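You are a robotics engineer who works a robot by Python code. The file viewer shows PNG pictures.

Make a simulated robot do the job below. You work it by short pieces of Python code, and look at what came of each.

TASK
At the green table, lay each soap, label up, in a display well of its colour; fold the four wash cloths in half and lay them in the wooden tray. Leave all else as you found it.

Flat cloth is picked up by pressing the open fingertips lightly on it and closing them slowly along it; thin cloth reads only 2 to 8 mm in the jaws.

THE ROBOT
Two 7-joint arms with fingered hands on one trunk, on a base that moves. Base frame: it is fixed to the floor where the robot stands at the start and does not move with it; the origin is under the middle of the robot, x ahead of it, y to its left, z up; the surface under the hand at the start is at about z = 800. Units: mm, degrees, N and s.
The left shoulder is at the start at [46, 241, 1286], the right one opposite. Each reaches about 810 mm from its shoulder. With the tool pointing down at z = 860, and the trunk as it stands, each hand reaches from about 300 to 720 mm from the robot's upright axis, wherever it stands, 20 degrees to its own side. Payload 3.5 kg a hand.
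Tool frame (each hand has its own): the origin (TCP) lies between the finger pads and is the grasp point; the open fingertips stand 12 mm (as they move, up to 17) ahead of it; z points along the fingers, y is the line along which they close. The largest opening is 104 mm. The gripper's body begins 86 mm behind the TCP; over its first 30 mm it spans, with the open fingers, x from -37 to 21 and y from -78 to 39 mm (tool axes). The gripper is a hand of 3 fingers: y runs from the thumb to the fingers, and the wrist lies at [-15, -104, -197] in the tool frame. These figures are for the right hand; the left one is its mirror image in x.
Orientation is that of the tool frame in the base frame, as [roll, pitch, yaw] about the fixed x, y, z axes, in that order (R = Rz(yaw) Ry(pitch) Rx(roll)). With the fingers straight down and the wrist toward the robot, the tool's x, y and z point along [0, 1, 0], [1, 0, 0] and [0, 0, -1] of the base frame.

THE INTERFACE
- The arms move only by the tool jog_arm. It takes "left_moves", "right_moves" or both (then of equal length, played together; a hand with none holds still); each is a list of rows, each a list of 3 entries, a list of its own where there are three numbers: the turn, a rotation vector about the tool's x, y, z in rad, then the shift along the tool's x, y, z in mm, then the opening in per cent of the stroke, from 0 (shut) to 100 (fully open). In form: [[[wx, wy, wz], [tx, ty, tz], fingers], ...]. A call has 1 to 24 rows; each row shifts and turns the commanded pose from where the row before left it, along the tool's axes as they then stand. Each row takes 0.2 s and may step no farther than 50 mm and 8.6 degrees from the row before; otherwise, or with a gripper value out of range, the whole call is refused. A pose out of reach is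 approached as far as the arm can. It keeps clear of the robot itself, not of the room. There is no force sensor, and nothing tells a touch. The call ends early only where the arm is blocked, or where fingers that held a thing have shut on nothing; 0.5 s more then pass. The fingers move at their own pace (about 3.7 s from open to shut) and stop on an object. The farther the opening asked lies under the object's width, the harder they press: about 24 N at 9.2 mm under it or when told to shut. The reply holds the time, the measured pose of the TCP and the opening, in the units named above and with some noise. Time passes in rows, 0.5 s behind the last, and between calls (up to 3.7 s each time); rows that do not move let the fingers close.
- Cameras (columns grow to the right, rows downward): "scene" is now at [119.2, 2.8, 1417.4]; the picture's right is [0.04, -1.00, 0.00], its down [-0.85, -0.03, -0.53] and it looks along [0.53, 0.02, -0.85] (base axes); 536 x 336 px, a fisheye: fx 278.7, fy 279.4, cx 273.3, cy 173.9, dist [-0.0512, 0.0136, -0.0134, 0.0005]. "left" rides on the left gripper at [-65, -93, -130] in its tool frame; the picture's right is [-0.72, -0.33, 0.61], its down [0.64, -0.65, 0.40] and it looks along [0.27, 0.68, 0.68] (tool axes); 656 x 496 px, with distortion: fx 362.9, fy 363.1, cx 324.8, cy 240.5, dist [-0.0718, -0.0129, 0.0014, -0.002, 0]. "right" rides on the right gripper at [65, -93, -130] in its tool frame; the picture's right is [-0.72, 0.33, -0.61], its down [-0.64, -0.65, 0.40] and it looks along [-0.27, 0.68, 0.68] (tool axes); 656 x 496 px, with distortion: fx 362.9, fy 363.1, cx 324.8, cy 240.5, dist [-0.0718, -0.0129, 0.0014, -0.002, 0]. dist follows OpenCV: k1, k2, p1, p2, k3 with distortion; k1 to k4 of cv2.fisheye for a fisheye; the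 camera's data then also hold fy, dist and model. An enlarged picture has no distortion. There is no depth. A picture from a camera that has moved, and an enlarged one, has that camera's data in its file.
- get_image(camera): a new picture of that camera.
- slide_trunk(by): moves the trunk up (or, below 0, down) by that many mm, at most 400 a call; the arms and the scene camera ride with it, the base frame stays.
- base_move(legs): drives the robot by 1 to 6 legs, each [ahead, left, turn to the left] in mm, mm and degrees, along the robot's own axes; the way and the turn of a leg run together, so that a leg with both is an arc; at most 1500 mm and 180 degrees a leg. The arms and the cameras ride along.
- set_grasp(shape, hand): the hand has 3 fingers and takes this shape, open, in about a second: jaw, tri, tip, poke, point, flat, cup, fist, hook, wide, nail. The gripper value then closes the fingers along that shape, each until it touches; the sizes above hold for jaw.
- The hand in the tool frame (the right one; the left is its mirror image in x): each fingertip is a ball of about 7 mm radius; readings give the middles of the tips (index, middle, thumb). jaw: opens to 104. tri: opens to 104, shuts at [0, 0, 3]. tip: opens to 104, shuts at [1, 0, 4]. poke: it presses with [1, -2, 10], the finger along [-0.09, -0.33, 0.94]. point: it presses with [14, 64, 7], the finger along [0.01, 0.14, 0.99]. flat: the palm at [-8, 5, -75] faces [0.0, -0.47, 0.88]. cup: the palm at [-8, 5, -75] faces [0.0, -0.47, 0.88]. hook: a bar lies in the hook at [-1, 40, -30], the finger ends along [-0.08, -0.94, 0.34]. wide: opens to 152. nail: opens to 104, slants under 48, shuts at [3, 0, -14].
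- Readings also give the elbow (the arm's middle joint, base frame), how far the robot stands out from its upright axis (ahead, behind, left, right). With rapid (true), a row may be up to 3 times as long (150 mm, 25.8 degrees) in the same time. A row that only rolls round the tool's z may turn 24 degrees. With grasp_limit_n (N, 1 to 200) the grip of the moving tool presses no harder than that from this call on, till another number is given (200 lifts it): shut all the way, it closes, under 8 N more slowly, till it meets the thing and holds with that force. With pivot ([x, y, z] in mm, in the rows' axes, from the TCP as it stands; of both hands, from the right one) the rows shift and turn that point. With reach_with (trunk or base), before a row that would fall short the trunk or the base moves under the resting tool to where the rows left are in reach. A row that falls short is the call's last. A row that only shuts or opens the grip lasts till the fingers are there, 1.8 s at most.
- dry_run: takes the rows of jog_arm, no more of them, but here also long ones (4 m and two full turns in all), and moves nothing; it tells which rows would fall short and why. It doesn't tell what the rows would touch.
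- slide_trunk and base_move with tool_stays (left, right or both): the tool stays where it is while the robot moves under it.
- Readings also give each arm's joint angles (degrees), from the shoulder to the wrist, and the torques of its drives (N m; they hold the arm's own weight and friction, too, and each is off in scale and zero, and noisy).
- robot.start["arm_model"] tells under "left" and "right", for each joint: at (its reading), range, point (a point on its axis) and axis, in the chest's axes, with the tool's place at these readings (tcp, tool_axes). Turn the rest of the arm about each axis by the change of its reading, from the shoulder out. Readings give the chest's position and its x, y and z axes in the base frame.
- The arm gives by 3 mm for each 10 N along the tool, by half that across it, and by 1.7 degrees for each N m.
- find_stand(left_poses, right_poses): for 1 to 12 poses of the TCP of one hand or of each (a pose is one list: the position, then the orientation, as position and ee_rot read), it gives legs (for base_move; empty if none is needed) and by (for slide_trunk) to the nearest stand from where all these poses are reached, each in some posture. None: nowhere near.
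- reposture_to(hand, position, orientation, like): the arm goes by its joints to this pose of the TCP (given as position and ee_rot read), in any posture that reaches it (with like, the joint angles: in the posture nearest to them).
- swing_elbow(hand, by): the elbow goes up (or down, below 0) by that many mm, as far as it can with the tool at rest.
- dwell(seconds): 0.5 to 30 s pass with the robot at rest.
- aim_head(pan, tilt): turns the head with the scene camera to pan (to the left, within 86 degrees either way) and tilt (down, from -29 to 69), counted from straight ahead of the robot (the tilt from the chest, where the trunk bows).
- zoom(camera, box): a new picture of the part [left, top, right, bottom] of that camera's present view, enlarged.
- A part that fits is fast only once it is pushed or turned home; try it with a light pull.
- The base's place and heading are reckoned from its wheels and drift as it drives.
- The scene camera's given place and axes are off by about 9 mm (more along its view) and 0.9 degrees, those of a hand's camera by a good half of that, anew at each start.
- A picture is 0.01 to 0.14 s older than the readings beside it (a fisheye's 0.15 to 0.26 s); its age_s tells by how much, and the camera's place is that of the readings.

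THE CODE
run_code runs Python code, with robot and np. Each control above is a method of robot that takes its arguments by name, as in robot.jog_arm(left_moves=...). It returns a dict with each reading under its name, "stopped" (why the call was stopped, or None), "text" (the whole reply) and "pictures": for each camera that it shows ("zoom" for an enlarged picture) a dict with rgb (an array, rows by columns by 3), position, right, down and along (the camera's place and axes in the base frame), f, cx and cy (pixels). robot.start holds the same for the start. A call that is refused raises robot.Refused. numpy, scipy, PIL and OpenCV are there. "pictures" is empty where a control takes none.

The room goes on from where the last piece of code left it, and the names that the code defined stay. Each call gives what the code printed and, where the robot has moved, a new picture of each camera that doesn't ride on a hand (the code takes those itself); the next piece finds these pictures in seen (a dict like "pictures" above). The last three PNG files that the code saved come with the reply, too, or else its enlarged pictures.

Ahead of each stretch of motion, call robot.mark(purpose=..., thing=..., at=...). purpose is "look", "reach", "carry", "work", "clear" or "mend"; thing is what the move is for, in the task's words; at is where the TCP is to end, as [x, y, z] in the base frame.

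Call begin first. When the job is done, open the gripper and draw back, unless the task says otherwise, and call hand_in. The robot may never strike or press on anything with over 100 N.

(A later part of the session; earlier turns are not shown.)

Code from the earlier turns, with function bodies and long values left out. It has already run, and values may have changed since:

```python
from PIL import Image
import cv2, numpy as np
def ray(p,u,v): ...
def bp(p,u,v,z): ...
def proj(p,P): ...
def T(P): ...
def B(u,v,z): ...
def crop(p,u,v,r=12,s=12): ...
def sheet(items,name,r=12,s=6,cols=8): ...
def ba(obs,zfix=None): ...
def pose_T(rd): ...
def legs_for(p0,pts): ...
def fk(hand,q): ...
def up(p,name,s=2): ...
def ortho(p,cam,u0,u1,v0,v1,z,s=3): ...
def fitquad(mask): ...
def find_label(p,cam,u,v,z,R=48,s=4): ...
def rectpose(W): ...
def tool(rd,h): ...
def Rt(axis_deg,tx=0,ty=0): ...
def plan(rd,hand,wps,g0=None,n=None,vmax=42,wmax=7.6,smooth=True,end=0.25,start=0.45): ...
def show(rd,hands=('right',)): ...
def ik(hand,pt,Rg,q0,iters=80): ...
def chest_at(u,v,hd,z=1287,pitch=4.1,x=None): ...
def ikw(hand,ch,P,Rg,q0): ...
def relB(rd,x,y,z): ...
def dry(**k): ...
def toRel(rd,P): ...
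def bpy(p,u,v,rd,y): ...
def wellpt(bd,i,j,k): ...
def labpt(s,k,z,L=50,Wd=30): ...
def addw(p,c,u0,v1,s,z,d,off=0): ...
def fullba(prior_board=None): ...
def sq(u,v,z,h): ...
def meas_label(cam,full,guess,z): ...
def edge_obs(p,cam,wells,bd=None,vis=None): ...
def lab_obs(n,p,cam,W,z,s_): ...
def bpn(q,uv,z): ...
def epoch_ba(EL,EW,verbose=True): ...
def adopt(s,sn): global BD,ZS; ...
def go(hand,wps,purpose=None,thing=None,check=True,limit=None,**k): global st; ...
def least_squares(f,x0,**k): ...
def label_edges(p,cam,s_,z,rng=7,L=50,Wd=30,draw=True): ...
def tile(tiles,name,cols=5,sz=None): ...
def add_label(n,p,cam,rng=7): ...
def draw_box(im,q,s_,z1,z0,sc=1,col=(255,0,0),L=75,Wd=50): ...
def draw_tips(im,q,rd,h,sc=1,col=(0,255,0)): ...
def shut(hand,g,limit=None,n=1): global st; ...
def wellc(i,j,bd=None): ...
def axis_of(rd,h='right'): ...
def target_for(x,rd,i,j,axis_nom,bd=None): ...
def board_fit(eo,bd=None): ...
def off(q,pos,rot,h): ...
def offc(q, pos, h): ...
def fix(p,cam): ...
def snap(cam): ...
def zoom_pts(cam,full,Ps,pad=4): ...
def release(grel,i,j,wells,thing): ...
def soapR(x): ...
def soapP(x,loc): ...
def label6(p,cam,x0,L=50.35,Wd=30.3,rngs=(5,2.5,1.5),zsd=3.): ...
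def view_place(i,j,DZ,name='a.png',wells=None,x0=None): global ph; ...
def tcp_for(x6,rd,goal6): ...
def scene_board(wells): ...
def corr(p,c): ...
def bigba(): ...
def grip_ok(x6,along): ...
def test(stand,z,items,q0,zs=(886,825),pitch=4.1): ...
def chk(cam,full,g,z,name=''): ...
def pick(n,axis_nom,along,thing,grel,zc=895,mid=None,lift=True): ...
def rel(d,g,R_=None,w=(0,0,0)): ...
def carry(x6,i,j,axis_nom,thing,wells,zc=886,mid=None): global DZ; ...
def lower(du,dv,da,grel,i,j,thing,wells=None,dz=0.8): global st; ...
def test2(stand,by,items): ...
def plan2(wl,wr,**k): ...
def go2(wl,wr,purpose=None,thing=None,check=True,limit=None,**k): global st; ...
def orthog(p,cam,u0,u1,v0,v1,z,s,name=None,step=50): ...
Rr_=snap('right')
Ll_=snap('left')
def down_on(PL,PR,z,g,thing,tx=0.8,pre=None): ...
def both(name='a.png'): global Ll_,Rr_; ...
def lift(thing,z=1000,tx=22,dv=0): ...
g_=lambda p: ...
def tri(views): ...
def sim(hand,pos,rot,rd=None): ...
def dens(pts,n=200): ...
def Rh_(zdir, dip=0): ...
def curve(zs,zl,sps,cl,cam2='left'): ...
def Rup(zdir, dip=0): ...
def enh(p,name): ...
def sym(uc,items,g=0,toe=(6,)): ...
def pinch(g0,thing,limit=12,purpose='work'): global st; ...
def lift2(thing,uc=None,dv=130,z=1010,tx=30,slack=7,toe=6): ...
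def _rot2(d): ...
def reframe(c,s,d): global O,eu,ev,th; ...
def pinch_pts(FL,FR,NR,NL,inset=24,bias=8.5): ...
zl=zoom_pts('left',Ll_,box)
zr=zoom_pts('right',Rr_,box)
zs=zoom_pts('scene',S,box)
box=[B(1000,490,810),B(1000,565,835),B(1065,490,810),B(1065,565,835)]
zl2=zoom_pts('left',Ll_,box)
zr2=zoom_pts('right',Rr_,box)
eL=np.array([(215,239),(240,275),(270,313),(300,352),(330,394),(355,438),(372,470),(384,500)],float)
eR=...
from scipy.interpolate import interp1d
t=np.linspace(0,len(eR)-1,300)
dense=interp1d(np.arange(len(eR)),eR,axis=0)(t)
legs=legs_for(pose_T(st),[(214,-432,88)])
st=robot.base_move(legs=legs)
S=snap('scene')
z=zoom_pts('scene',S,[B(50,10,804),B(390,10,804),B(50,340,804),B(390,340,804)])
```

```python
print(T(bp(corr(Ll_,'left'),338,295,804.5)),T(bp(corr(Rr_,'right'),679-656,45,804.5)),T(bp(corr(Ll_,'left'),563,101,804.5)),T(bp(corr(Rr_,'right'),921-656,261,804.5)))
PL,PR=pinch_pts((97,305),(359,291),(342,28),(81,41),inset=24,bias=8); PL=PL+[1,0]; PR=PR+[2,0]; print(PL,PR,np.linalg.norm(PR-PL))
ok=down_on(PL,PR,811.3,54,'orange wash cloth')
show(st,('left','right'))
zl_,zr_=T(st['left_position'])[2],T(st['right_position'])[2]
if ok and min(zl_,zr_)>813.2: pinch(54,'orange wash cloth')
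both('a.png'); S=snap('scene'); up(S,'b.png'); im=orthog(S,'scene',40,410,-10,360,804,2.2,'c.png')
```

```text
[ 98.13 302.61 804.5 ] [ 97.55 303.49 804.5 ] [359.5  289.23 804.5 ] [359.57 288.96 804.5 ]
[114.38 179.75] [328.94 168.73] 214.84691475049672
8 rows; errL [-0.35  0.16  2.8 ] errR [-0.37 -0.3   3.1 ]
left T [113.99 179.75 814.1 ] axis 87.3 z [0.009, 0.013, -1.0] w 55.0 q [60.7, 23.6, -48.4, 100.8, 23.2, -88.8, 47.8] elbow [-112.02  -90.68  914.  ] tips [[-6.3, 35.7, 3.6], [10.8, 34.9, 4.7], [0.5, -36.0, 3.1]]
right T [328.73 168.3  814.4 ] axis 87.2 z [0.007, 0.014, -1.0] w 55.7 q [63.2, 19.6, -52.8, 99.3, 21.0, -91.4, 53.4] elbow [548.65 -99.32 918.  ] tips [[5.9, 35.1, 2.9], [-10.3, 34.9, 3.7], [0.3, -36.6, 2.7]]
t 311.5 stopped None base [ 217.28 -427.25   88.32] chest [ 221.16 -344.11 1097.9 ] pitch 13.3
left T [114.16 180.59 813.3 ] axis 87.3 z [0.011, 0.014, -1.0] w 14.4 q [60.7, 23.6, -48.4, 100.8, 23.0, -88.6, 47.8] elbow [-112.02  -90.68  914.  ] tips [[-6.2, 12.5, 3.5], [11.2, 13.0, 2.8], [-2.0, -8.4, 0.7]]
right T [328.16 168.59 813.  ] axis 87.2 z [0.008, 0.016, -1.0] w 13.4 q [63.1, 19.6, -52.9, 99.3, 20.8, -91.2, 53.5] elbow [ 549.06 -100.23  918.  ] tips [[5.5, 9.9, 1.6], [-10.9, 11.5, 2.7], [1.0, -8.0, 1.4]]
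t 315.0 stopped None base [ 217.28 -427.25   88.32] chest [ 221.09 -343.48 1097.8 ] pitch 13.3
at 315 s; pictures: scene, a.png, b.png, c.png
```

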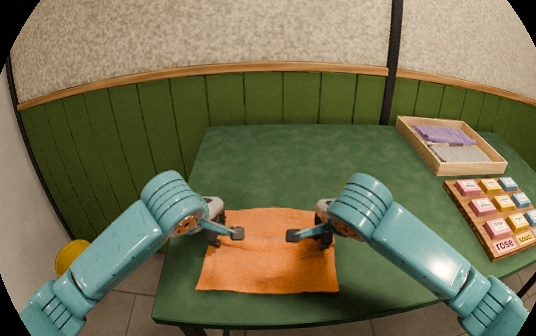

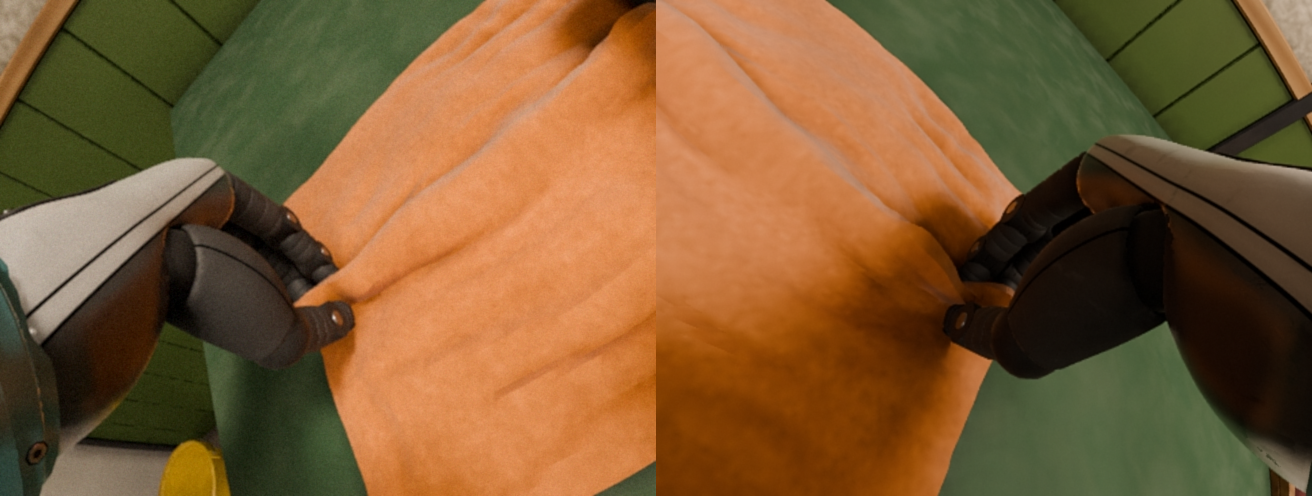

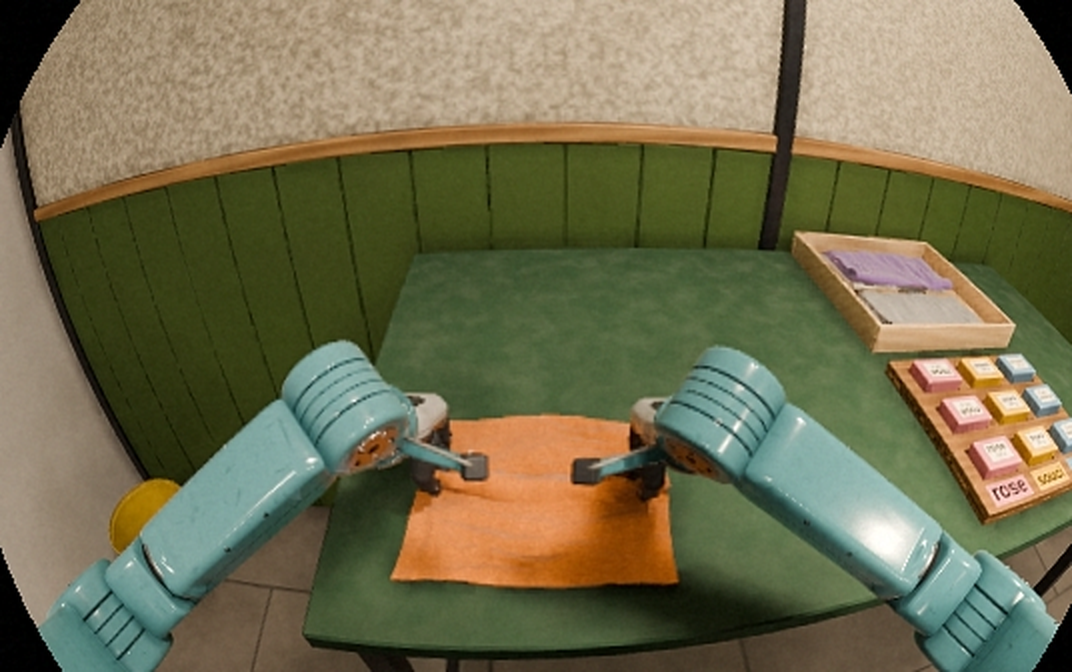

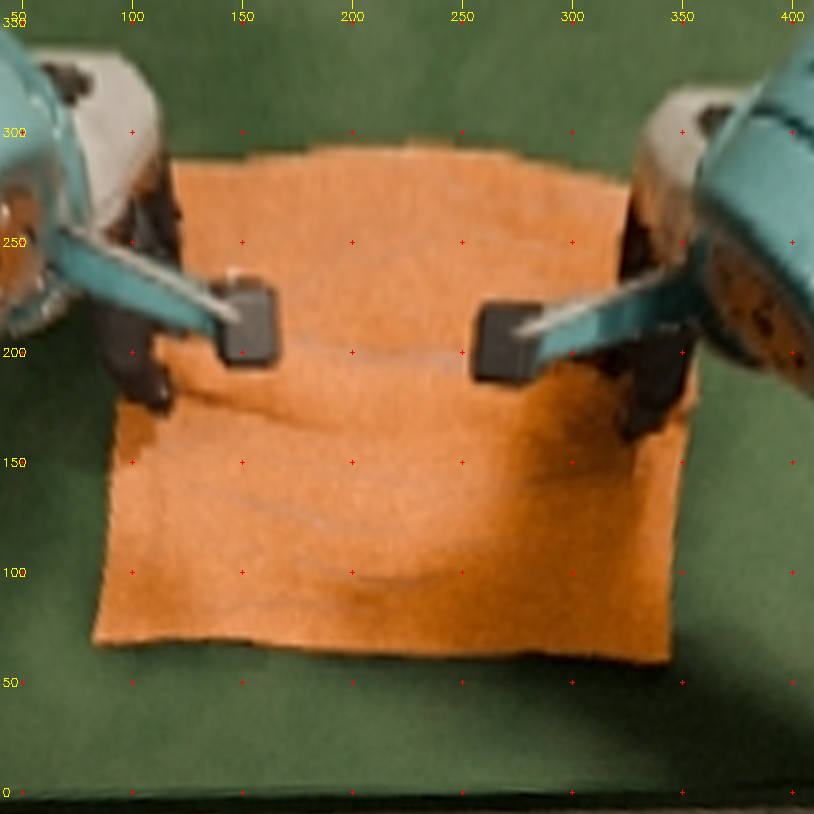

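```python
z=zoom_pts('scene',S,[B(730,400,800),B(1110,400,800),B(730,750,850),B(1110,750,850)]); Image.fromarray(z['rgb']).save('c.png')
z2=zoom_pts('scene',S,[B(770,420,810),B(860,420,810),B(770,720,850),B(860,720,850)]); Image.fromarray(z2['rgb']).save('b.png')
q=corr(S,'scene')
for px in [(795,232),(925,241),(1015,326),(882,325)]: print(T(bp(q,px[0]/2,px[1]/2,850)))
lift2('orange wash cloth',uc=235,dv=85,z=1012,tx=32,slack=4.5)
show(st,('left','right'))
both('a.png')
```

```text
[733.   740.49 850.  ]
[1104.55  754.46  850.  ]
[1103.25  405.47  850.  ]
[742.94 406.35 850.  ]
13 rows; errL [ 0.99 -1.02 -1.9 ] errR [ 1.02 -0.23 -1.7 ]
left T [ 133.66  259.08 1010.1 ] axis 83.5 z [0.264, 0.454, -0.851] w 11.5 q [74.9, 22.3, -46.3, 103.6, 12.7, -79.6, 45.9] elbow [-105.64  -51.54  974.  ] tips [[-6.4, 10.5, 3.1], [11.1, 11.0, 3.4], [-2.5, -6.9, 1.1]]
right T [ 338.7   259.81 1010.3 ] axis 95.9 z [0.169, 0.499, -0.85] w 8.3 q [76.4, 23.1, -47.8, 101.5, 16.0, -75.2, 45.2] elbow [569.85 -71.02 981.  ] tips [[5.3, 10.5, 2.5], [-10.8, 10.2, 3.1], [0.1, -7.3, 1.3]]
t 318.1 stopped None base [ 217.28 -427.25   88.32] chest [ 221.19 -343.22 1097.7 ] pitch 13.3
at 318 s; pictures: scene, c.png, b.png, a.png
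```

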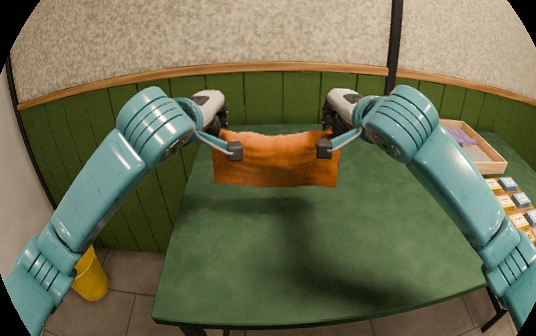

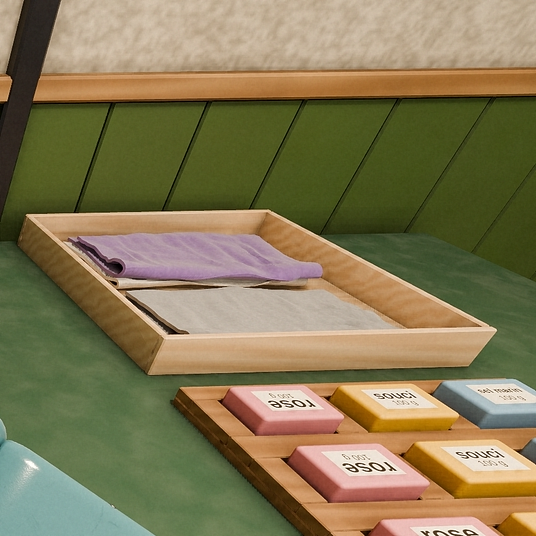

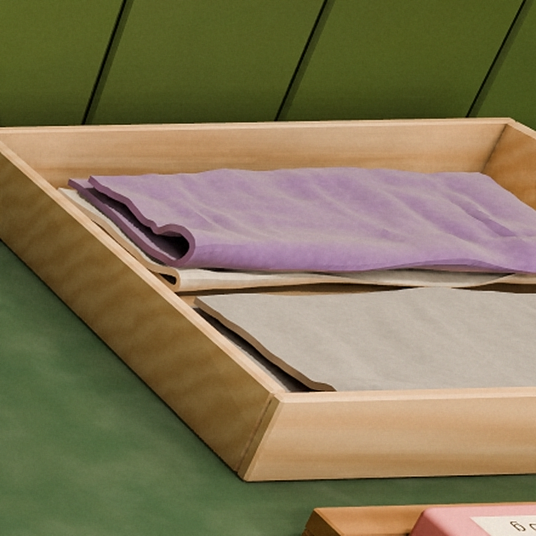

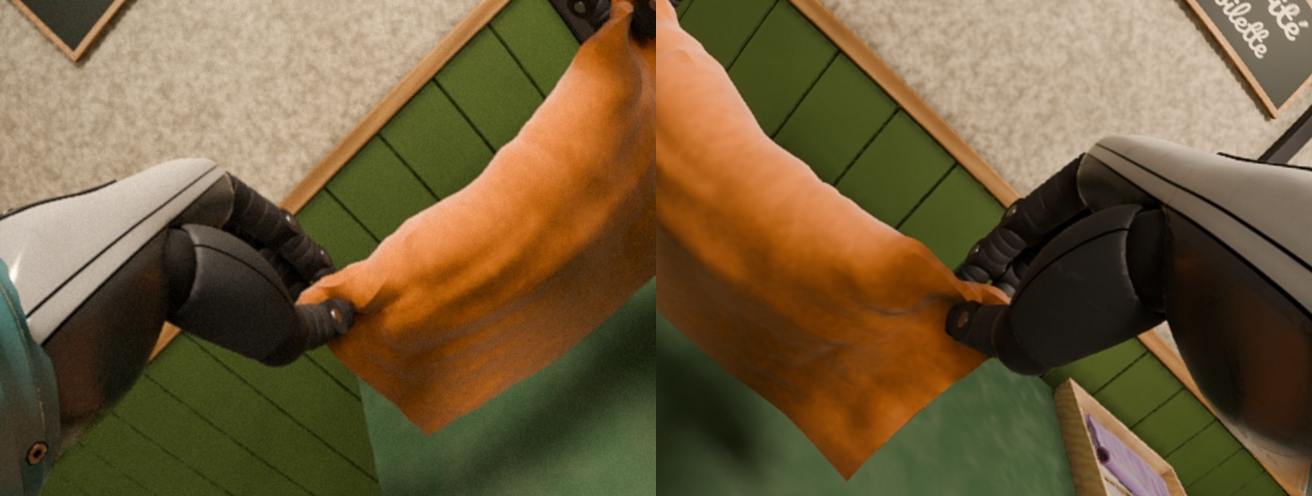

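```python
reframe((920,563),(1,13),1.0)
print(pose_T(st))
legs=legs_for(pose_T(st),[(930,-208,90)]); print(legs)
robot.mark(purpose='carry',thing='orange wash cloth to the wooden tray',at=B(1024,480,1010).tolist())
st=robot.base_move(legs=legs)
show(st,('left','right'))
both('a.png'); S=snap('scene'); up(S,'b.png'); im=orthog(S,'scene',650,1200,250,800,850,1.6,'c.png')
```

```text
[ 198.88 -427.82   87.32]
[[236.9, -725.8, 2.68]]
left T [ 790.52  476.66 1010.  ] axis 86.3 z [0.233, 0.469, -0.852] w 10.9 q [74.9, 22.3, -46.3, 103.7, 12.8, -79.5, 45.9] elbow [566.82 155.05 974.  ] tips [[-6.4, 10.5, 3.1], [11.1, 11.0, 3.4], [-2.0, -6.2, 1.0]]
right T [ 995.37  487.79 1009.9 ] axis 98.6 z [0.137, 0.509, -0.85] w 8.3 q [76.4, 23.1, -47.8, 101.4, 15.9, -75.2, 45.3] elbow [1241.17  168.16  981.  ] tips [[5.3, 10.5, 2.5], [-10.8, 10.2, 3.1], [0.1, -7.3, 1.3]]
t 322.5 stopped None base [ 908.32 -199.1    91.12] chest [ 907.57 -120.63 1097.7 ] pitch 13.3
at 323 s; pictures: scene, a.png, b.png, c.png
```

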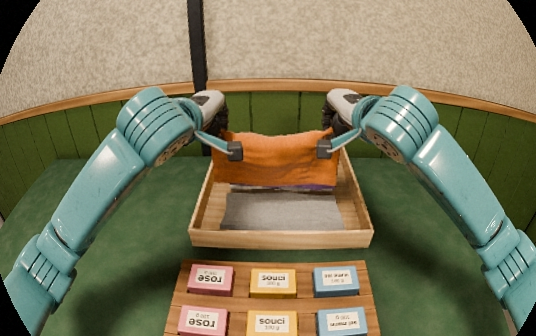

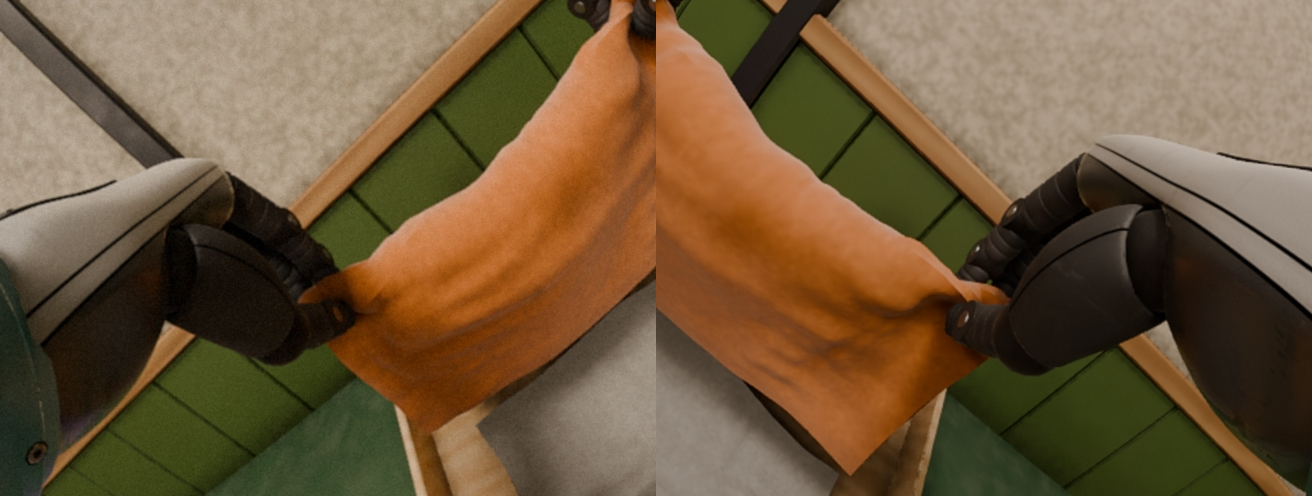

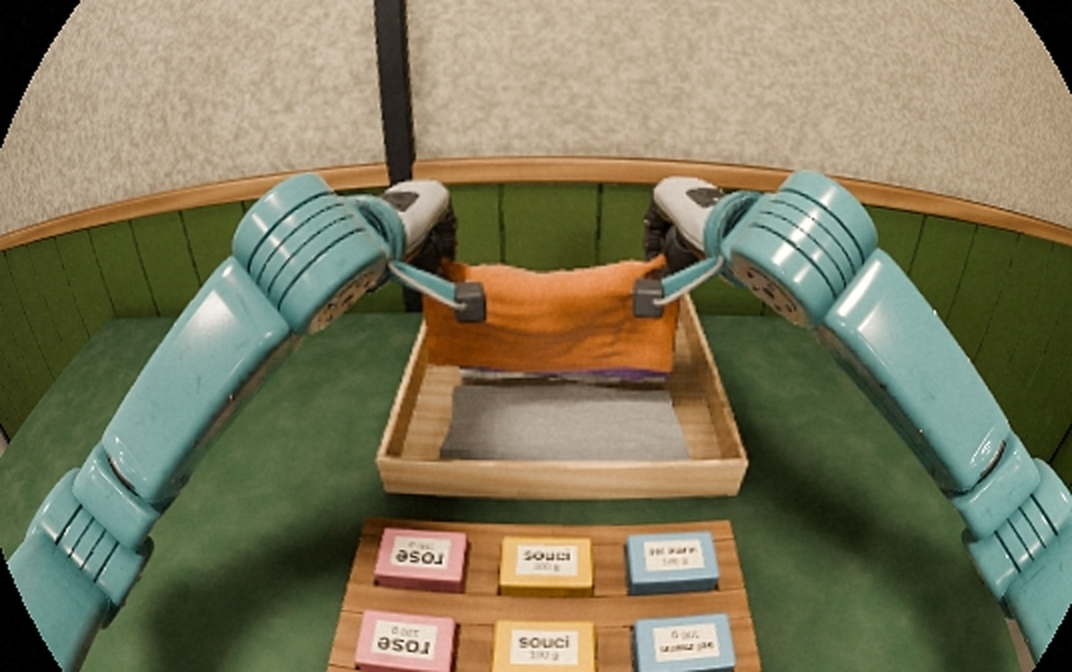

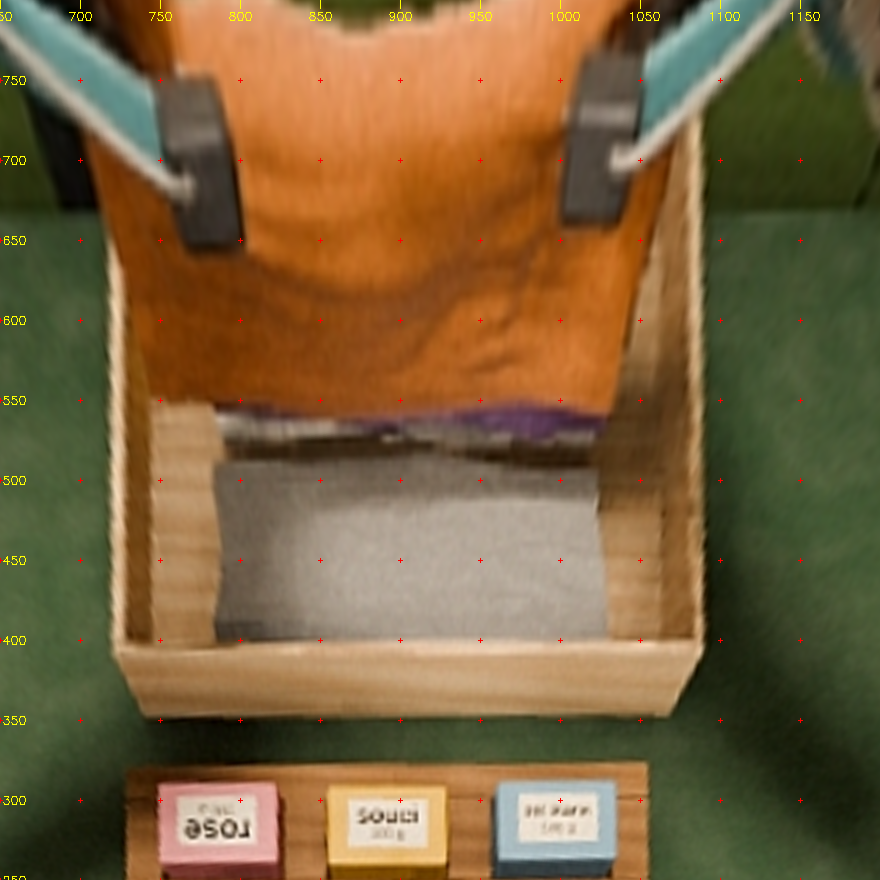

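```python
print(tri([(S,'scene',428/2,364/2),(Ll_,'left',428,435)]),tri([(S,'scene',672/2,372/2),(Rr_,'right',850-656,476)]))
z=zoom_pts('scene',S,[B(720,400,850),B(1090,400,850),B(720,500,1030),B(1090,500,1030)]); Image.fromarray(z['rgb']).save('b.png'); im=orthog(z,'scene',720,1100,380,620,818,2.4,'c.png')
```

```text
(array([762.83, 494.16, 891.25]), [0.9, 0.9]) (array([1018.25,  485.11,  891.72]), [0.4, 0.4])
at 323 s; pictures: b.png, c.png
```

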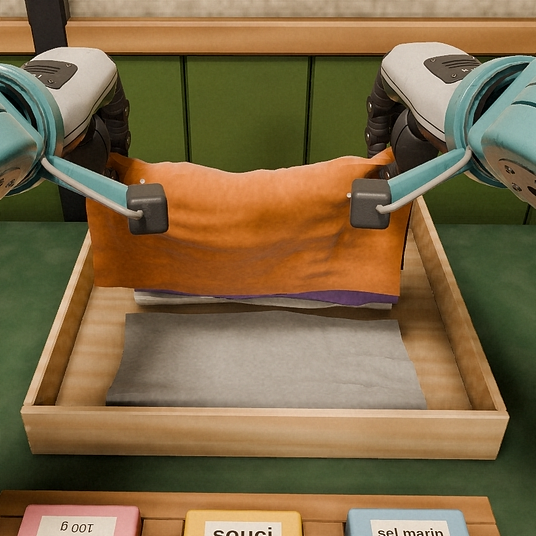

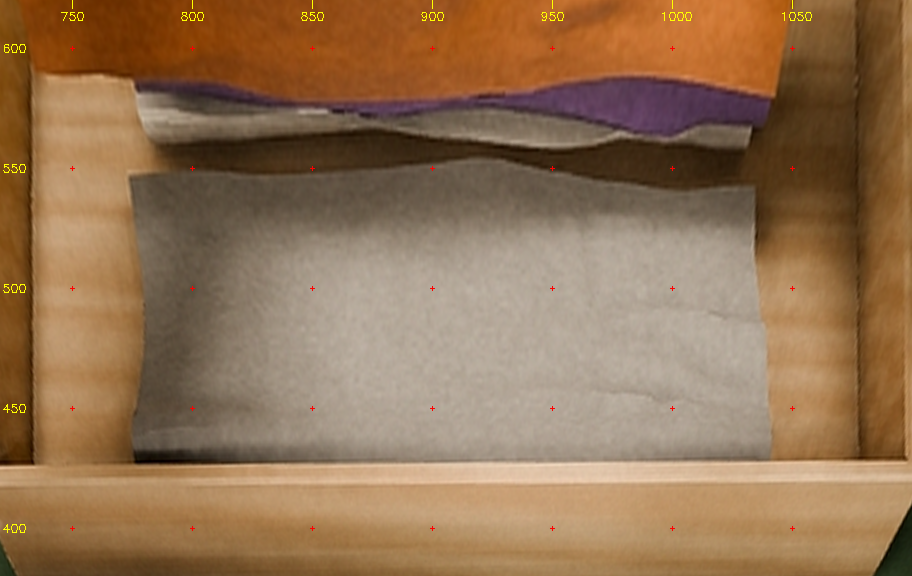

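```python
items=[(515,1000,36,103,6,0,22),(543,966,40,103.5,6,0,16),(536,937,40,104,6,0,13),(504,905,35,104,5,0,17),(476,884,30,104,4,0,16),(458,874,26,104,3,0,13),(451,870,25,104,3,0,9)]
wl,wr=sym(906,items)
go2(wl,wr,'carry','orange wash cloth into the wooden tray')
show(st,('left','right'))
both('a.png'); S=snap('scene')
z=zoom_pts('scene',S,[B(725,400,850),B(1085,400,850),B(725,730,850),B(1085,730,850)]); Image.fromarray(z['rgb']).save('b.png'); im=orthog(z,'scene',720,1100,380,760,828,2.4,'c.png')
```

```text
17 rows; errL [ 0.06  0.4  -0.3 ] errR [ 0.3  -0.22 -0.9 ]
left T [801.9 451.4 869.7] axis 87.0 z [0.187, 0.377, -0.907] w 10.2 q [59.9, 22.3, -50.4, 103.3, 4.0, -73.8, 51.0] elbow [569.08 114.61 909.  ] tips [[-6.4, 10.5, 3.1], [11.1, 10.3, 3.0], [-1.3, -7.4, 0.7]]
right T [1010.36  450.92  869.1 ] axis 93.0 z [0.142, 0.397, -0.907] w 8.0 q [59.5, 24.8, -50.4, 105.4, 4.1, -74.8, 52.8] elbow [1250.27  121.97  910.  ] tips [[5.3, 10.5, 2.5], [-10.8, 10.2, 3.1], [0.1, -7.3, 1.3]]
t 326.7 stopped None base [ 908.59 -198.98   91.12] chest [ 907.76 -120.33 1097.6 ] pitch 13.3
at 327 s; pictures: scene, a.png, b.png, c.png
```

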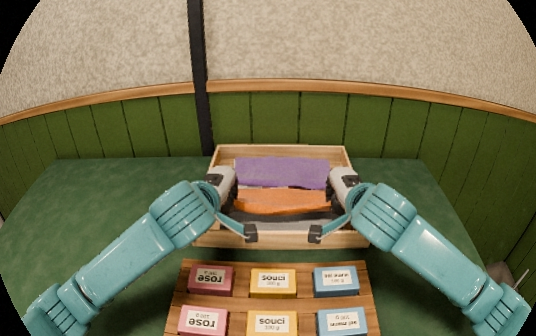

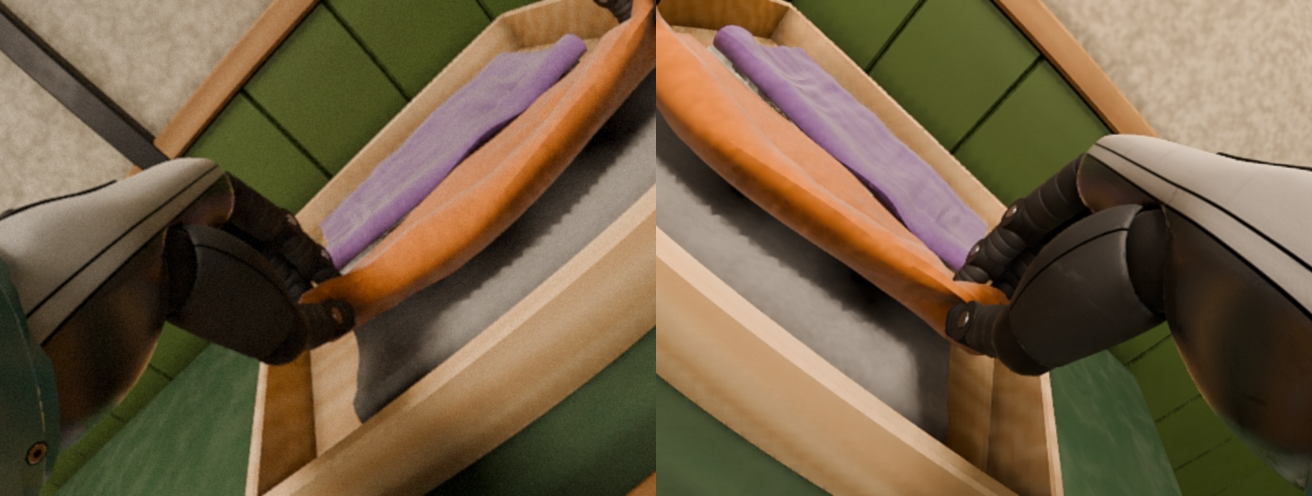

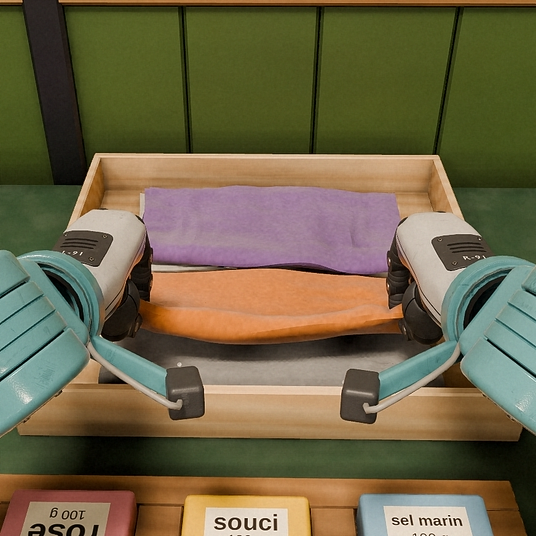

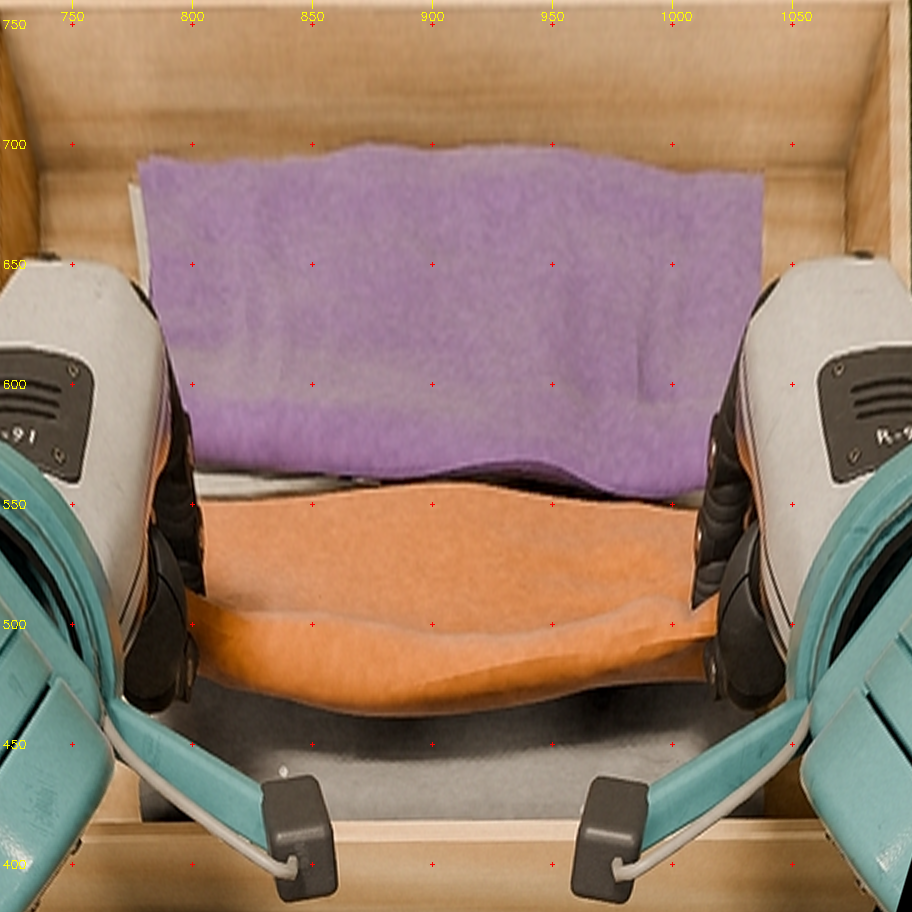

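```python
items=[(448,867,24,104,3,0,6),(447,873,21,104,3,32,2.2),(436,881,15,105,3,40,9),(422,905,7,106,2,54,18),(412,940,0.8,107,1,54,22)]
wl,wr=sym(906,items)
go2(wl,wr,'clear','orange wash cloth',start=1)
show(st,('left','right'))
both('a.png'); S=snap('scene')
z=zoom_pts('scene',S,[B(725,400,850),B(1085,400,850),B(725,730,850),B(1085,730,850)]); Image.fromarray(z['rgb']).save('b.png')
i1=orthog(Ll_,'left',720,1100,380,730,828,1.7); i2=orthog(Rr_,'right',720,1100,380,730,828,1.7); Image.fromarray(np.hstack([i1,i2])).save('c.png')
```

```text
10 rows; errL [ 0.12 -0.    0.1 ] errR [-0.35  0.56  1.1 ]
left T [799.11 412.05 940.1 ] axis 88.8 z [0.007, 0.014, -1.0] w 53.8 q [75.4, 15.2, -42.2, 96.9, 28.9, -103.4, 42.8] elbow [601.44 165.68 974.  ] tips [[-6.0, 35.3, 3.8], [10.8, 36.2, 4.3], [0.4, -36.4, 2.2]]
right T [1012.46  412.37  941.1 ] axis 91.0 z [0.014, 0.011, -1.0] w 53.1 q [76.0, 17.9, -43.3, 98.7, 30.1, -104.4, 45.1] elbow [1216.85  173.97  977.  ] tips [[5.4, 35.7, 3.7], [-11.6, 35.2, 4.1], [-0.3, -35.4, 3.0]]
t 329.2 stopped None base [ 908.59 -198.98   91.12] chest [ 907.58 -120.41 1097.8 ] pitch 13.3
at 329 s; pictures: scene, a.png, b.png, c.png
```

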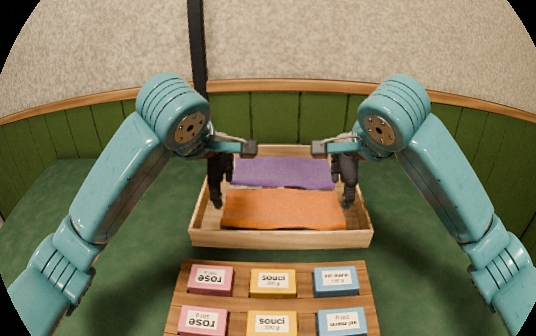

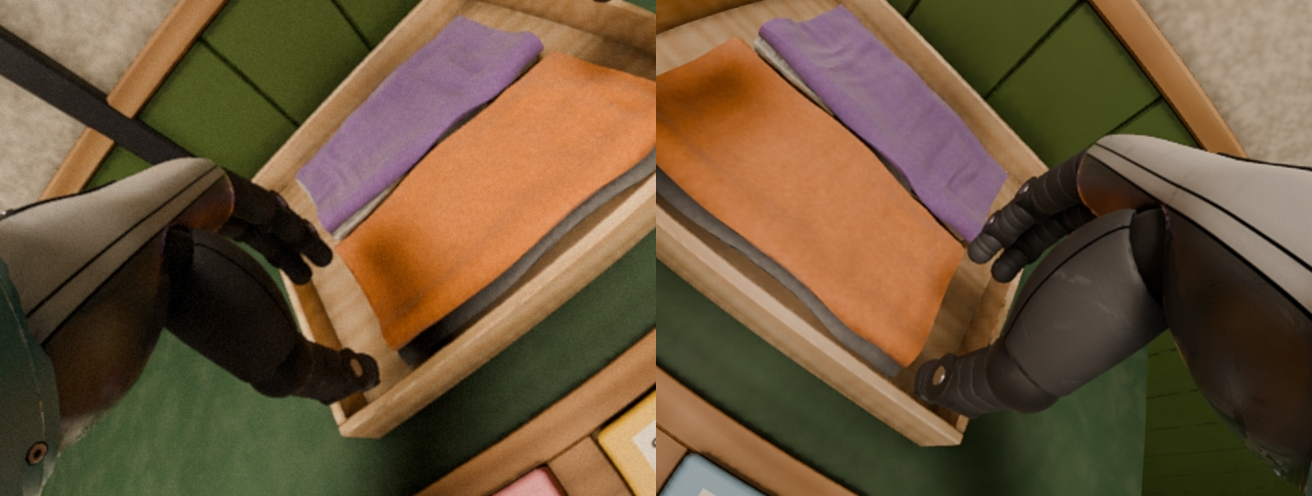

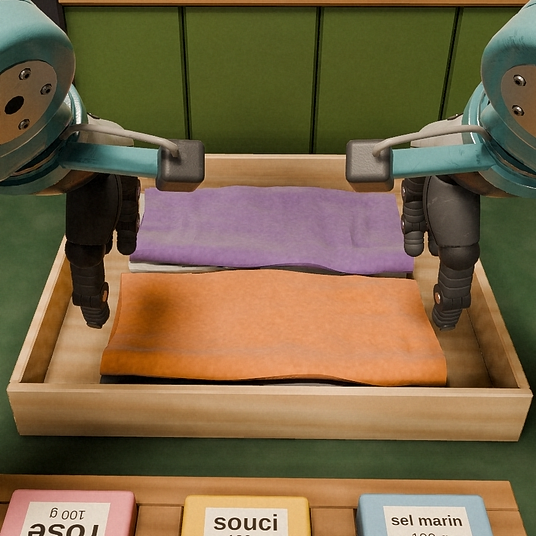

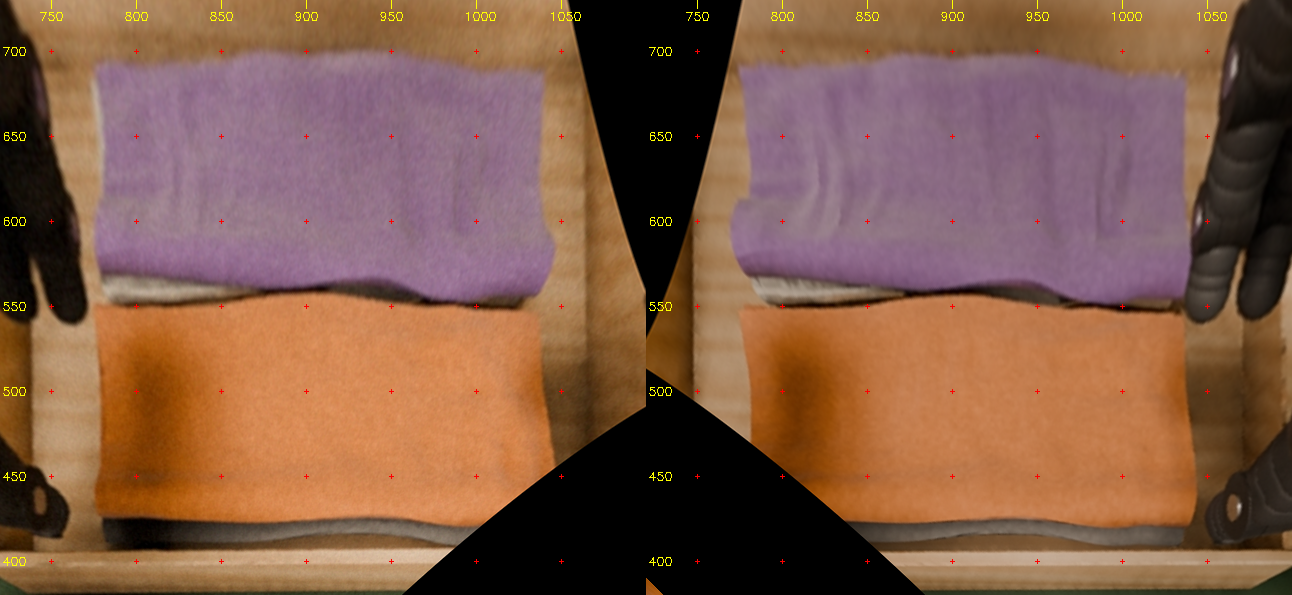

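```python
box=[B(760,410,815),B(760,565,845),B(830,410,815),B(830,565,845)]
zl=zoom_pts('left',Ll_,box); zr=zoom_pts('right',Rr_,[B(760,480,815),B(760,565,845),B(830,480,815),B(830,565,845)])
Image.fromarray(np.hstack([zl['rgb'],zr['rgb']])).save('a.png')
box=[B(985,410,815),B(985,565,845),B(1055,410,815),B(1055,565,845)]
zl2=zoom_pts('left',Ll_,[B(985,480,815),B(985,565,845),B(1055,480,815),B(1055,565,845)]); zr2=zoom_pts('right',Rr_,box)
Image.fromarray(np.hstack([zl2['rgb'],zr2['rgb']])).save('b.png')
```

```text
at 329 s; pictures: a.png, b.png
```

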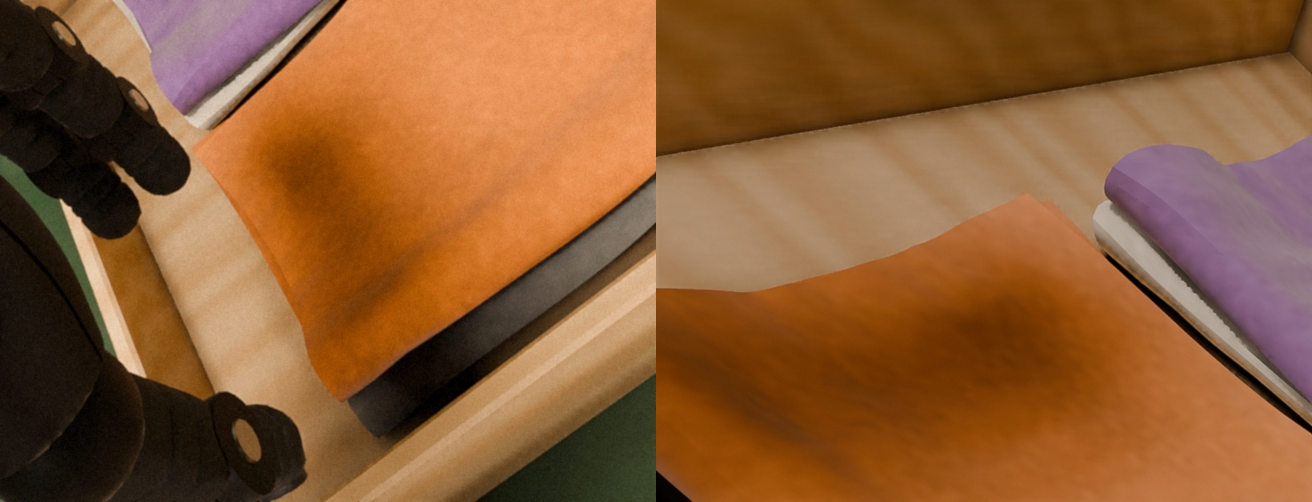

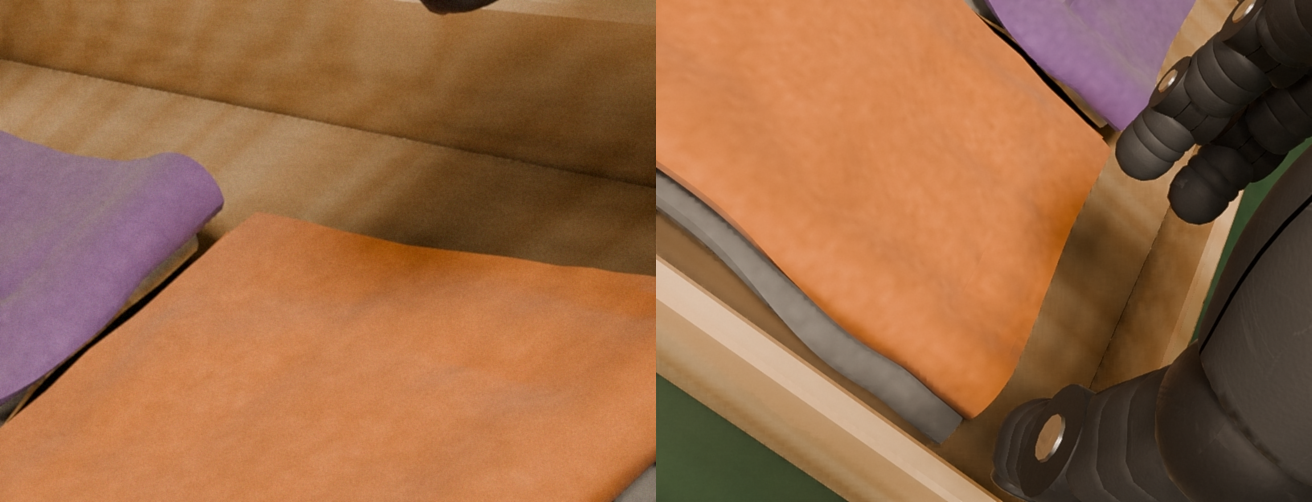

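```python
wl,wr=sym(906,[(395,985,12,150,0,100,24),(370,1020,22,210,0,100,26)])
ok=go2(wl,wr,'clear','wooden tray with the wash cloths')
if ok:
    legs=legs_for(pose_T(st),[(908,-425,91.1)]); print(legs)
    robot.mark(purpose='clear',thing='green table',at=B(1116,144,1020).tolist())
    st=robot.base_move(legs=legs)
show(st,('left','right'))
S=snap('scene'); up(S,'a.png')
z=zoom_pts('scene',S,[B(715,30,800),B(1085,30,800),B(715,350,840),B(1085,350,840)]); Image.fromarray(z['rgb']).save('b.png')
z2=zoom_pts('scene',S,[B(715,390,800),B(1095,390,800),B(715,740,850),B(1095,740,850)]); Image.fromarray(z2['rgb']).save('c.png')
```

```text
8 rows; errL [-0.47 -1.2   0.5 ] errR [-0.47 -0.96 -0.3 ]
[[-226.0, 5.0, -0.02]]
left T [ 693.86  148.83 1020.1 ] axis 90.2 z [0.147, 0.348, -0.926] w 96.6 q [68.7, 35.9, -31.1, 126.9, 29.0, -100.9, 44.0] elbow [ 496.01 -106.66  969.  ] tips [[-6.2, 58.3, 2.8], [10.6, 59.1, 4.2], [0.1, -60.6, 1.8]]
right T [1113.7   150.21 1019.  ] axis 90.0 z [0.142, 0.345, -0.928] w 102.7 q [68.4, 39.1, -30.9, 128.6, 30.4, -101.2, 46.6] elbow [1320.98  -99.14  974.  ] tips [[5.8, 57.7, 2.7], [-11.5, 58.9, 4.5], [0.3, -60.5, 2.8]]
t 333.3 stopped None base [ 909.11 -425.1    90.92] chest [ 906.48 -340.04 1097.5 ] pitch 13.3
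at 334 s; pictures: scene, a.png, b.png, c.png
```

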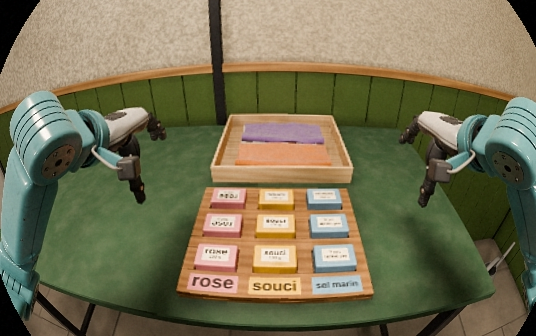

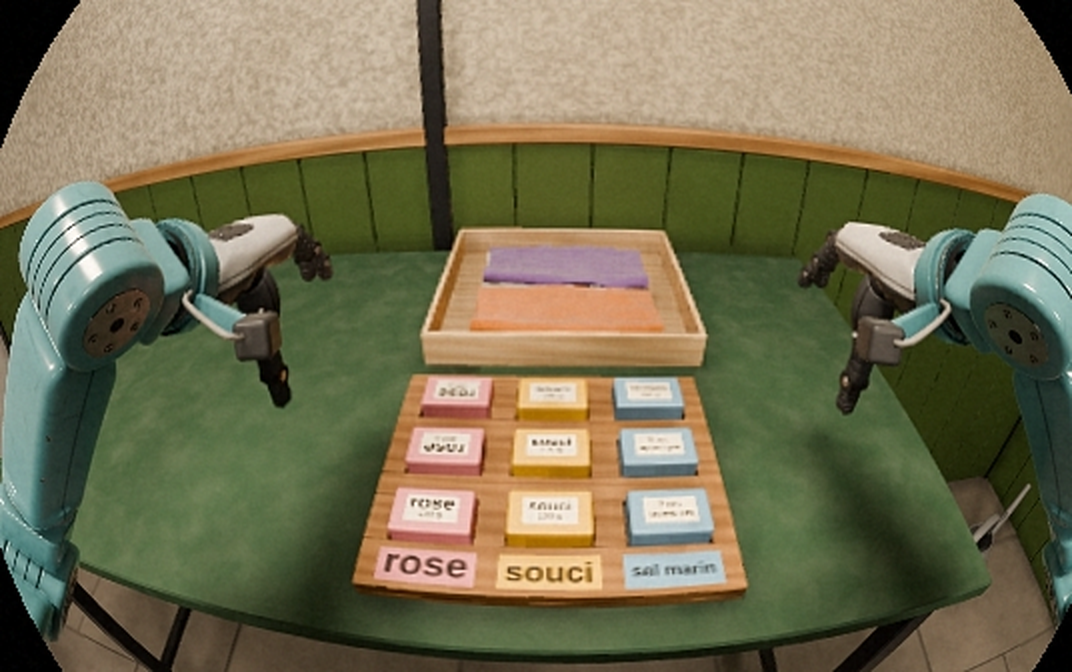

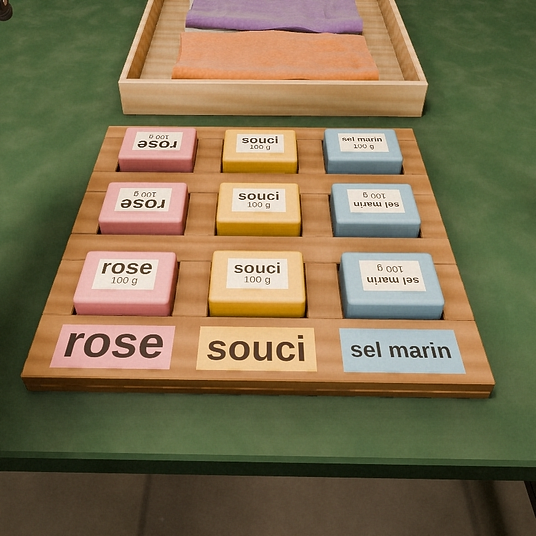

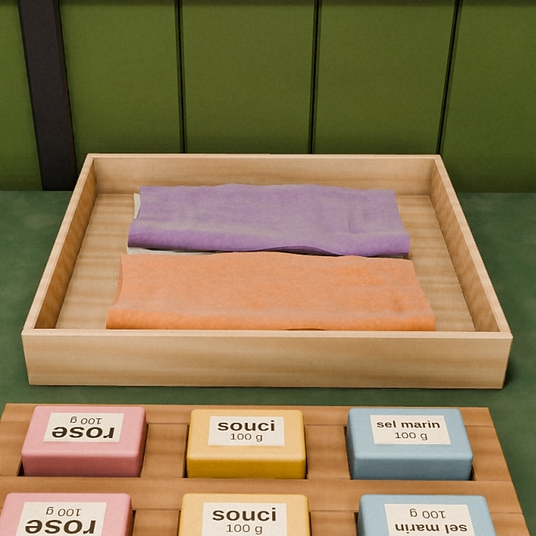

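Request:
hand_in()

```text
Handed in.
```

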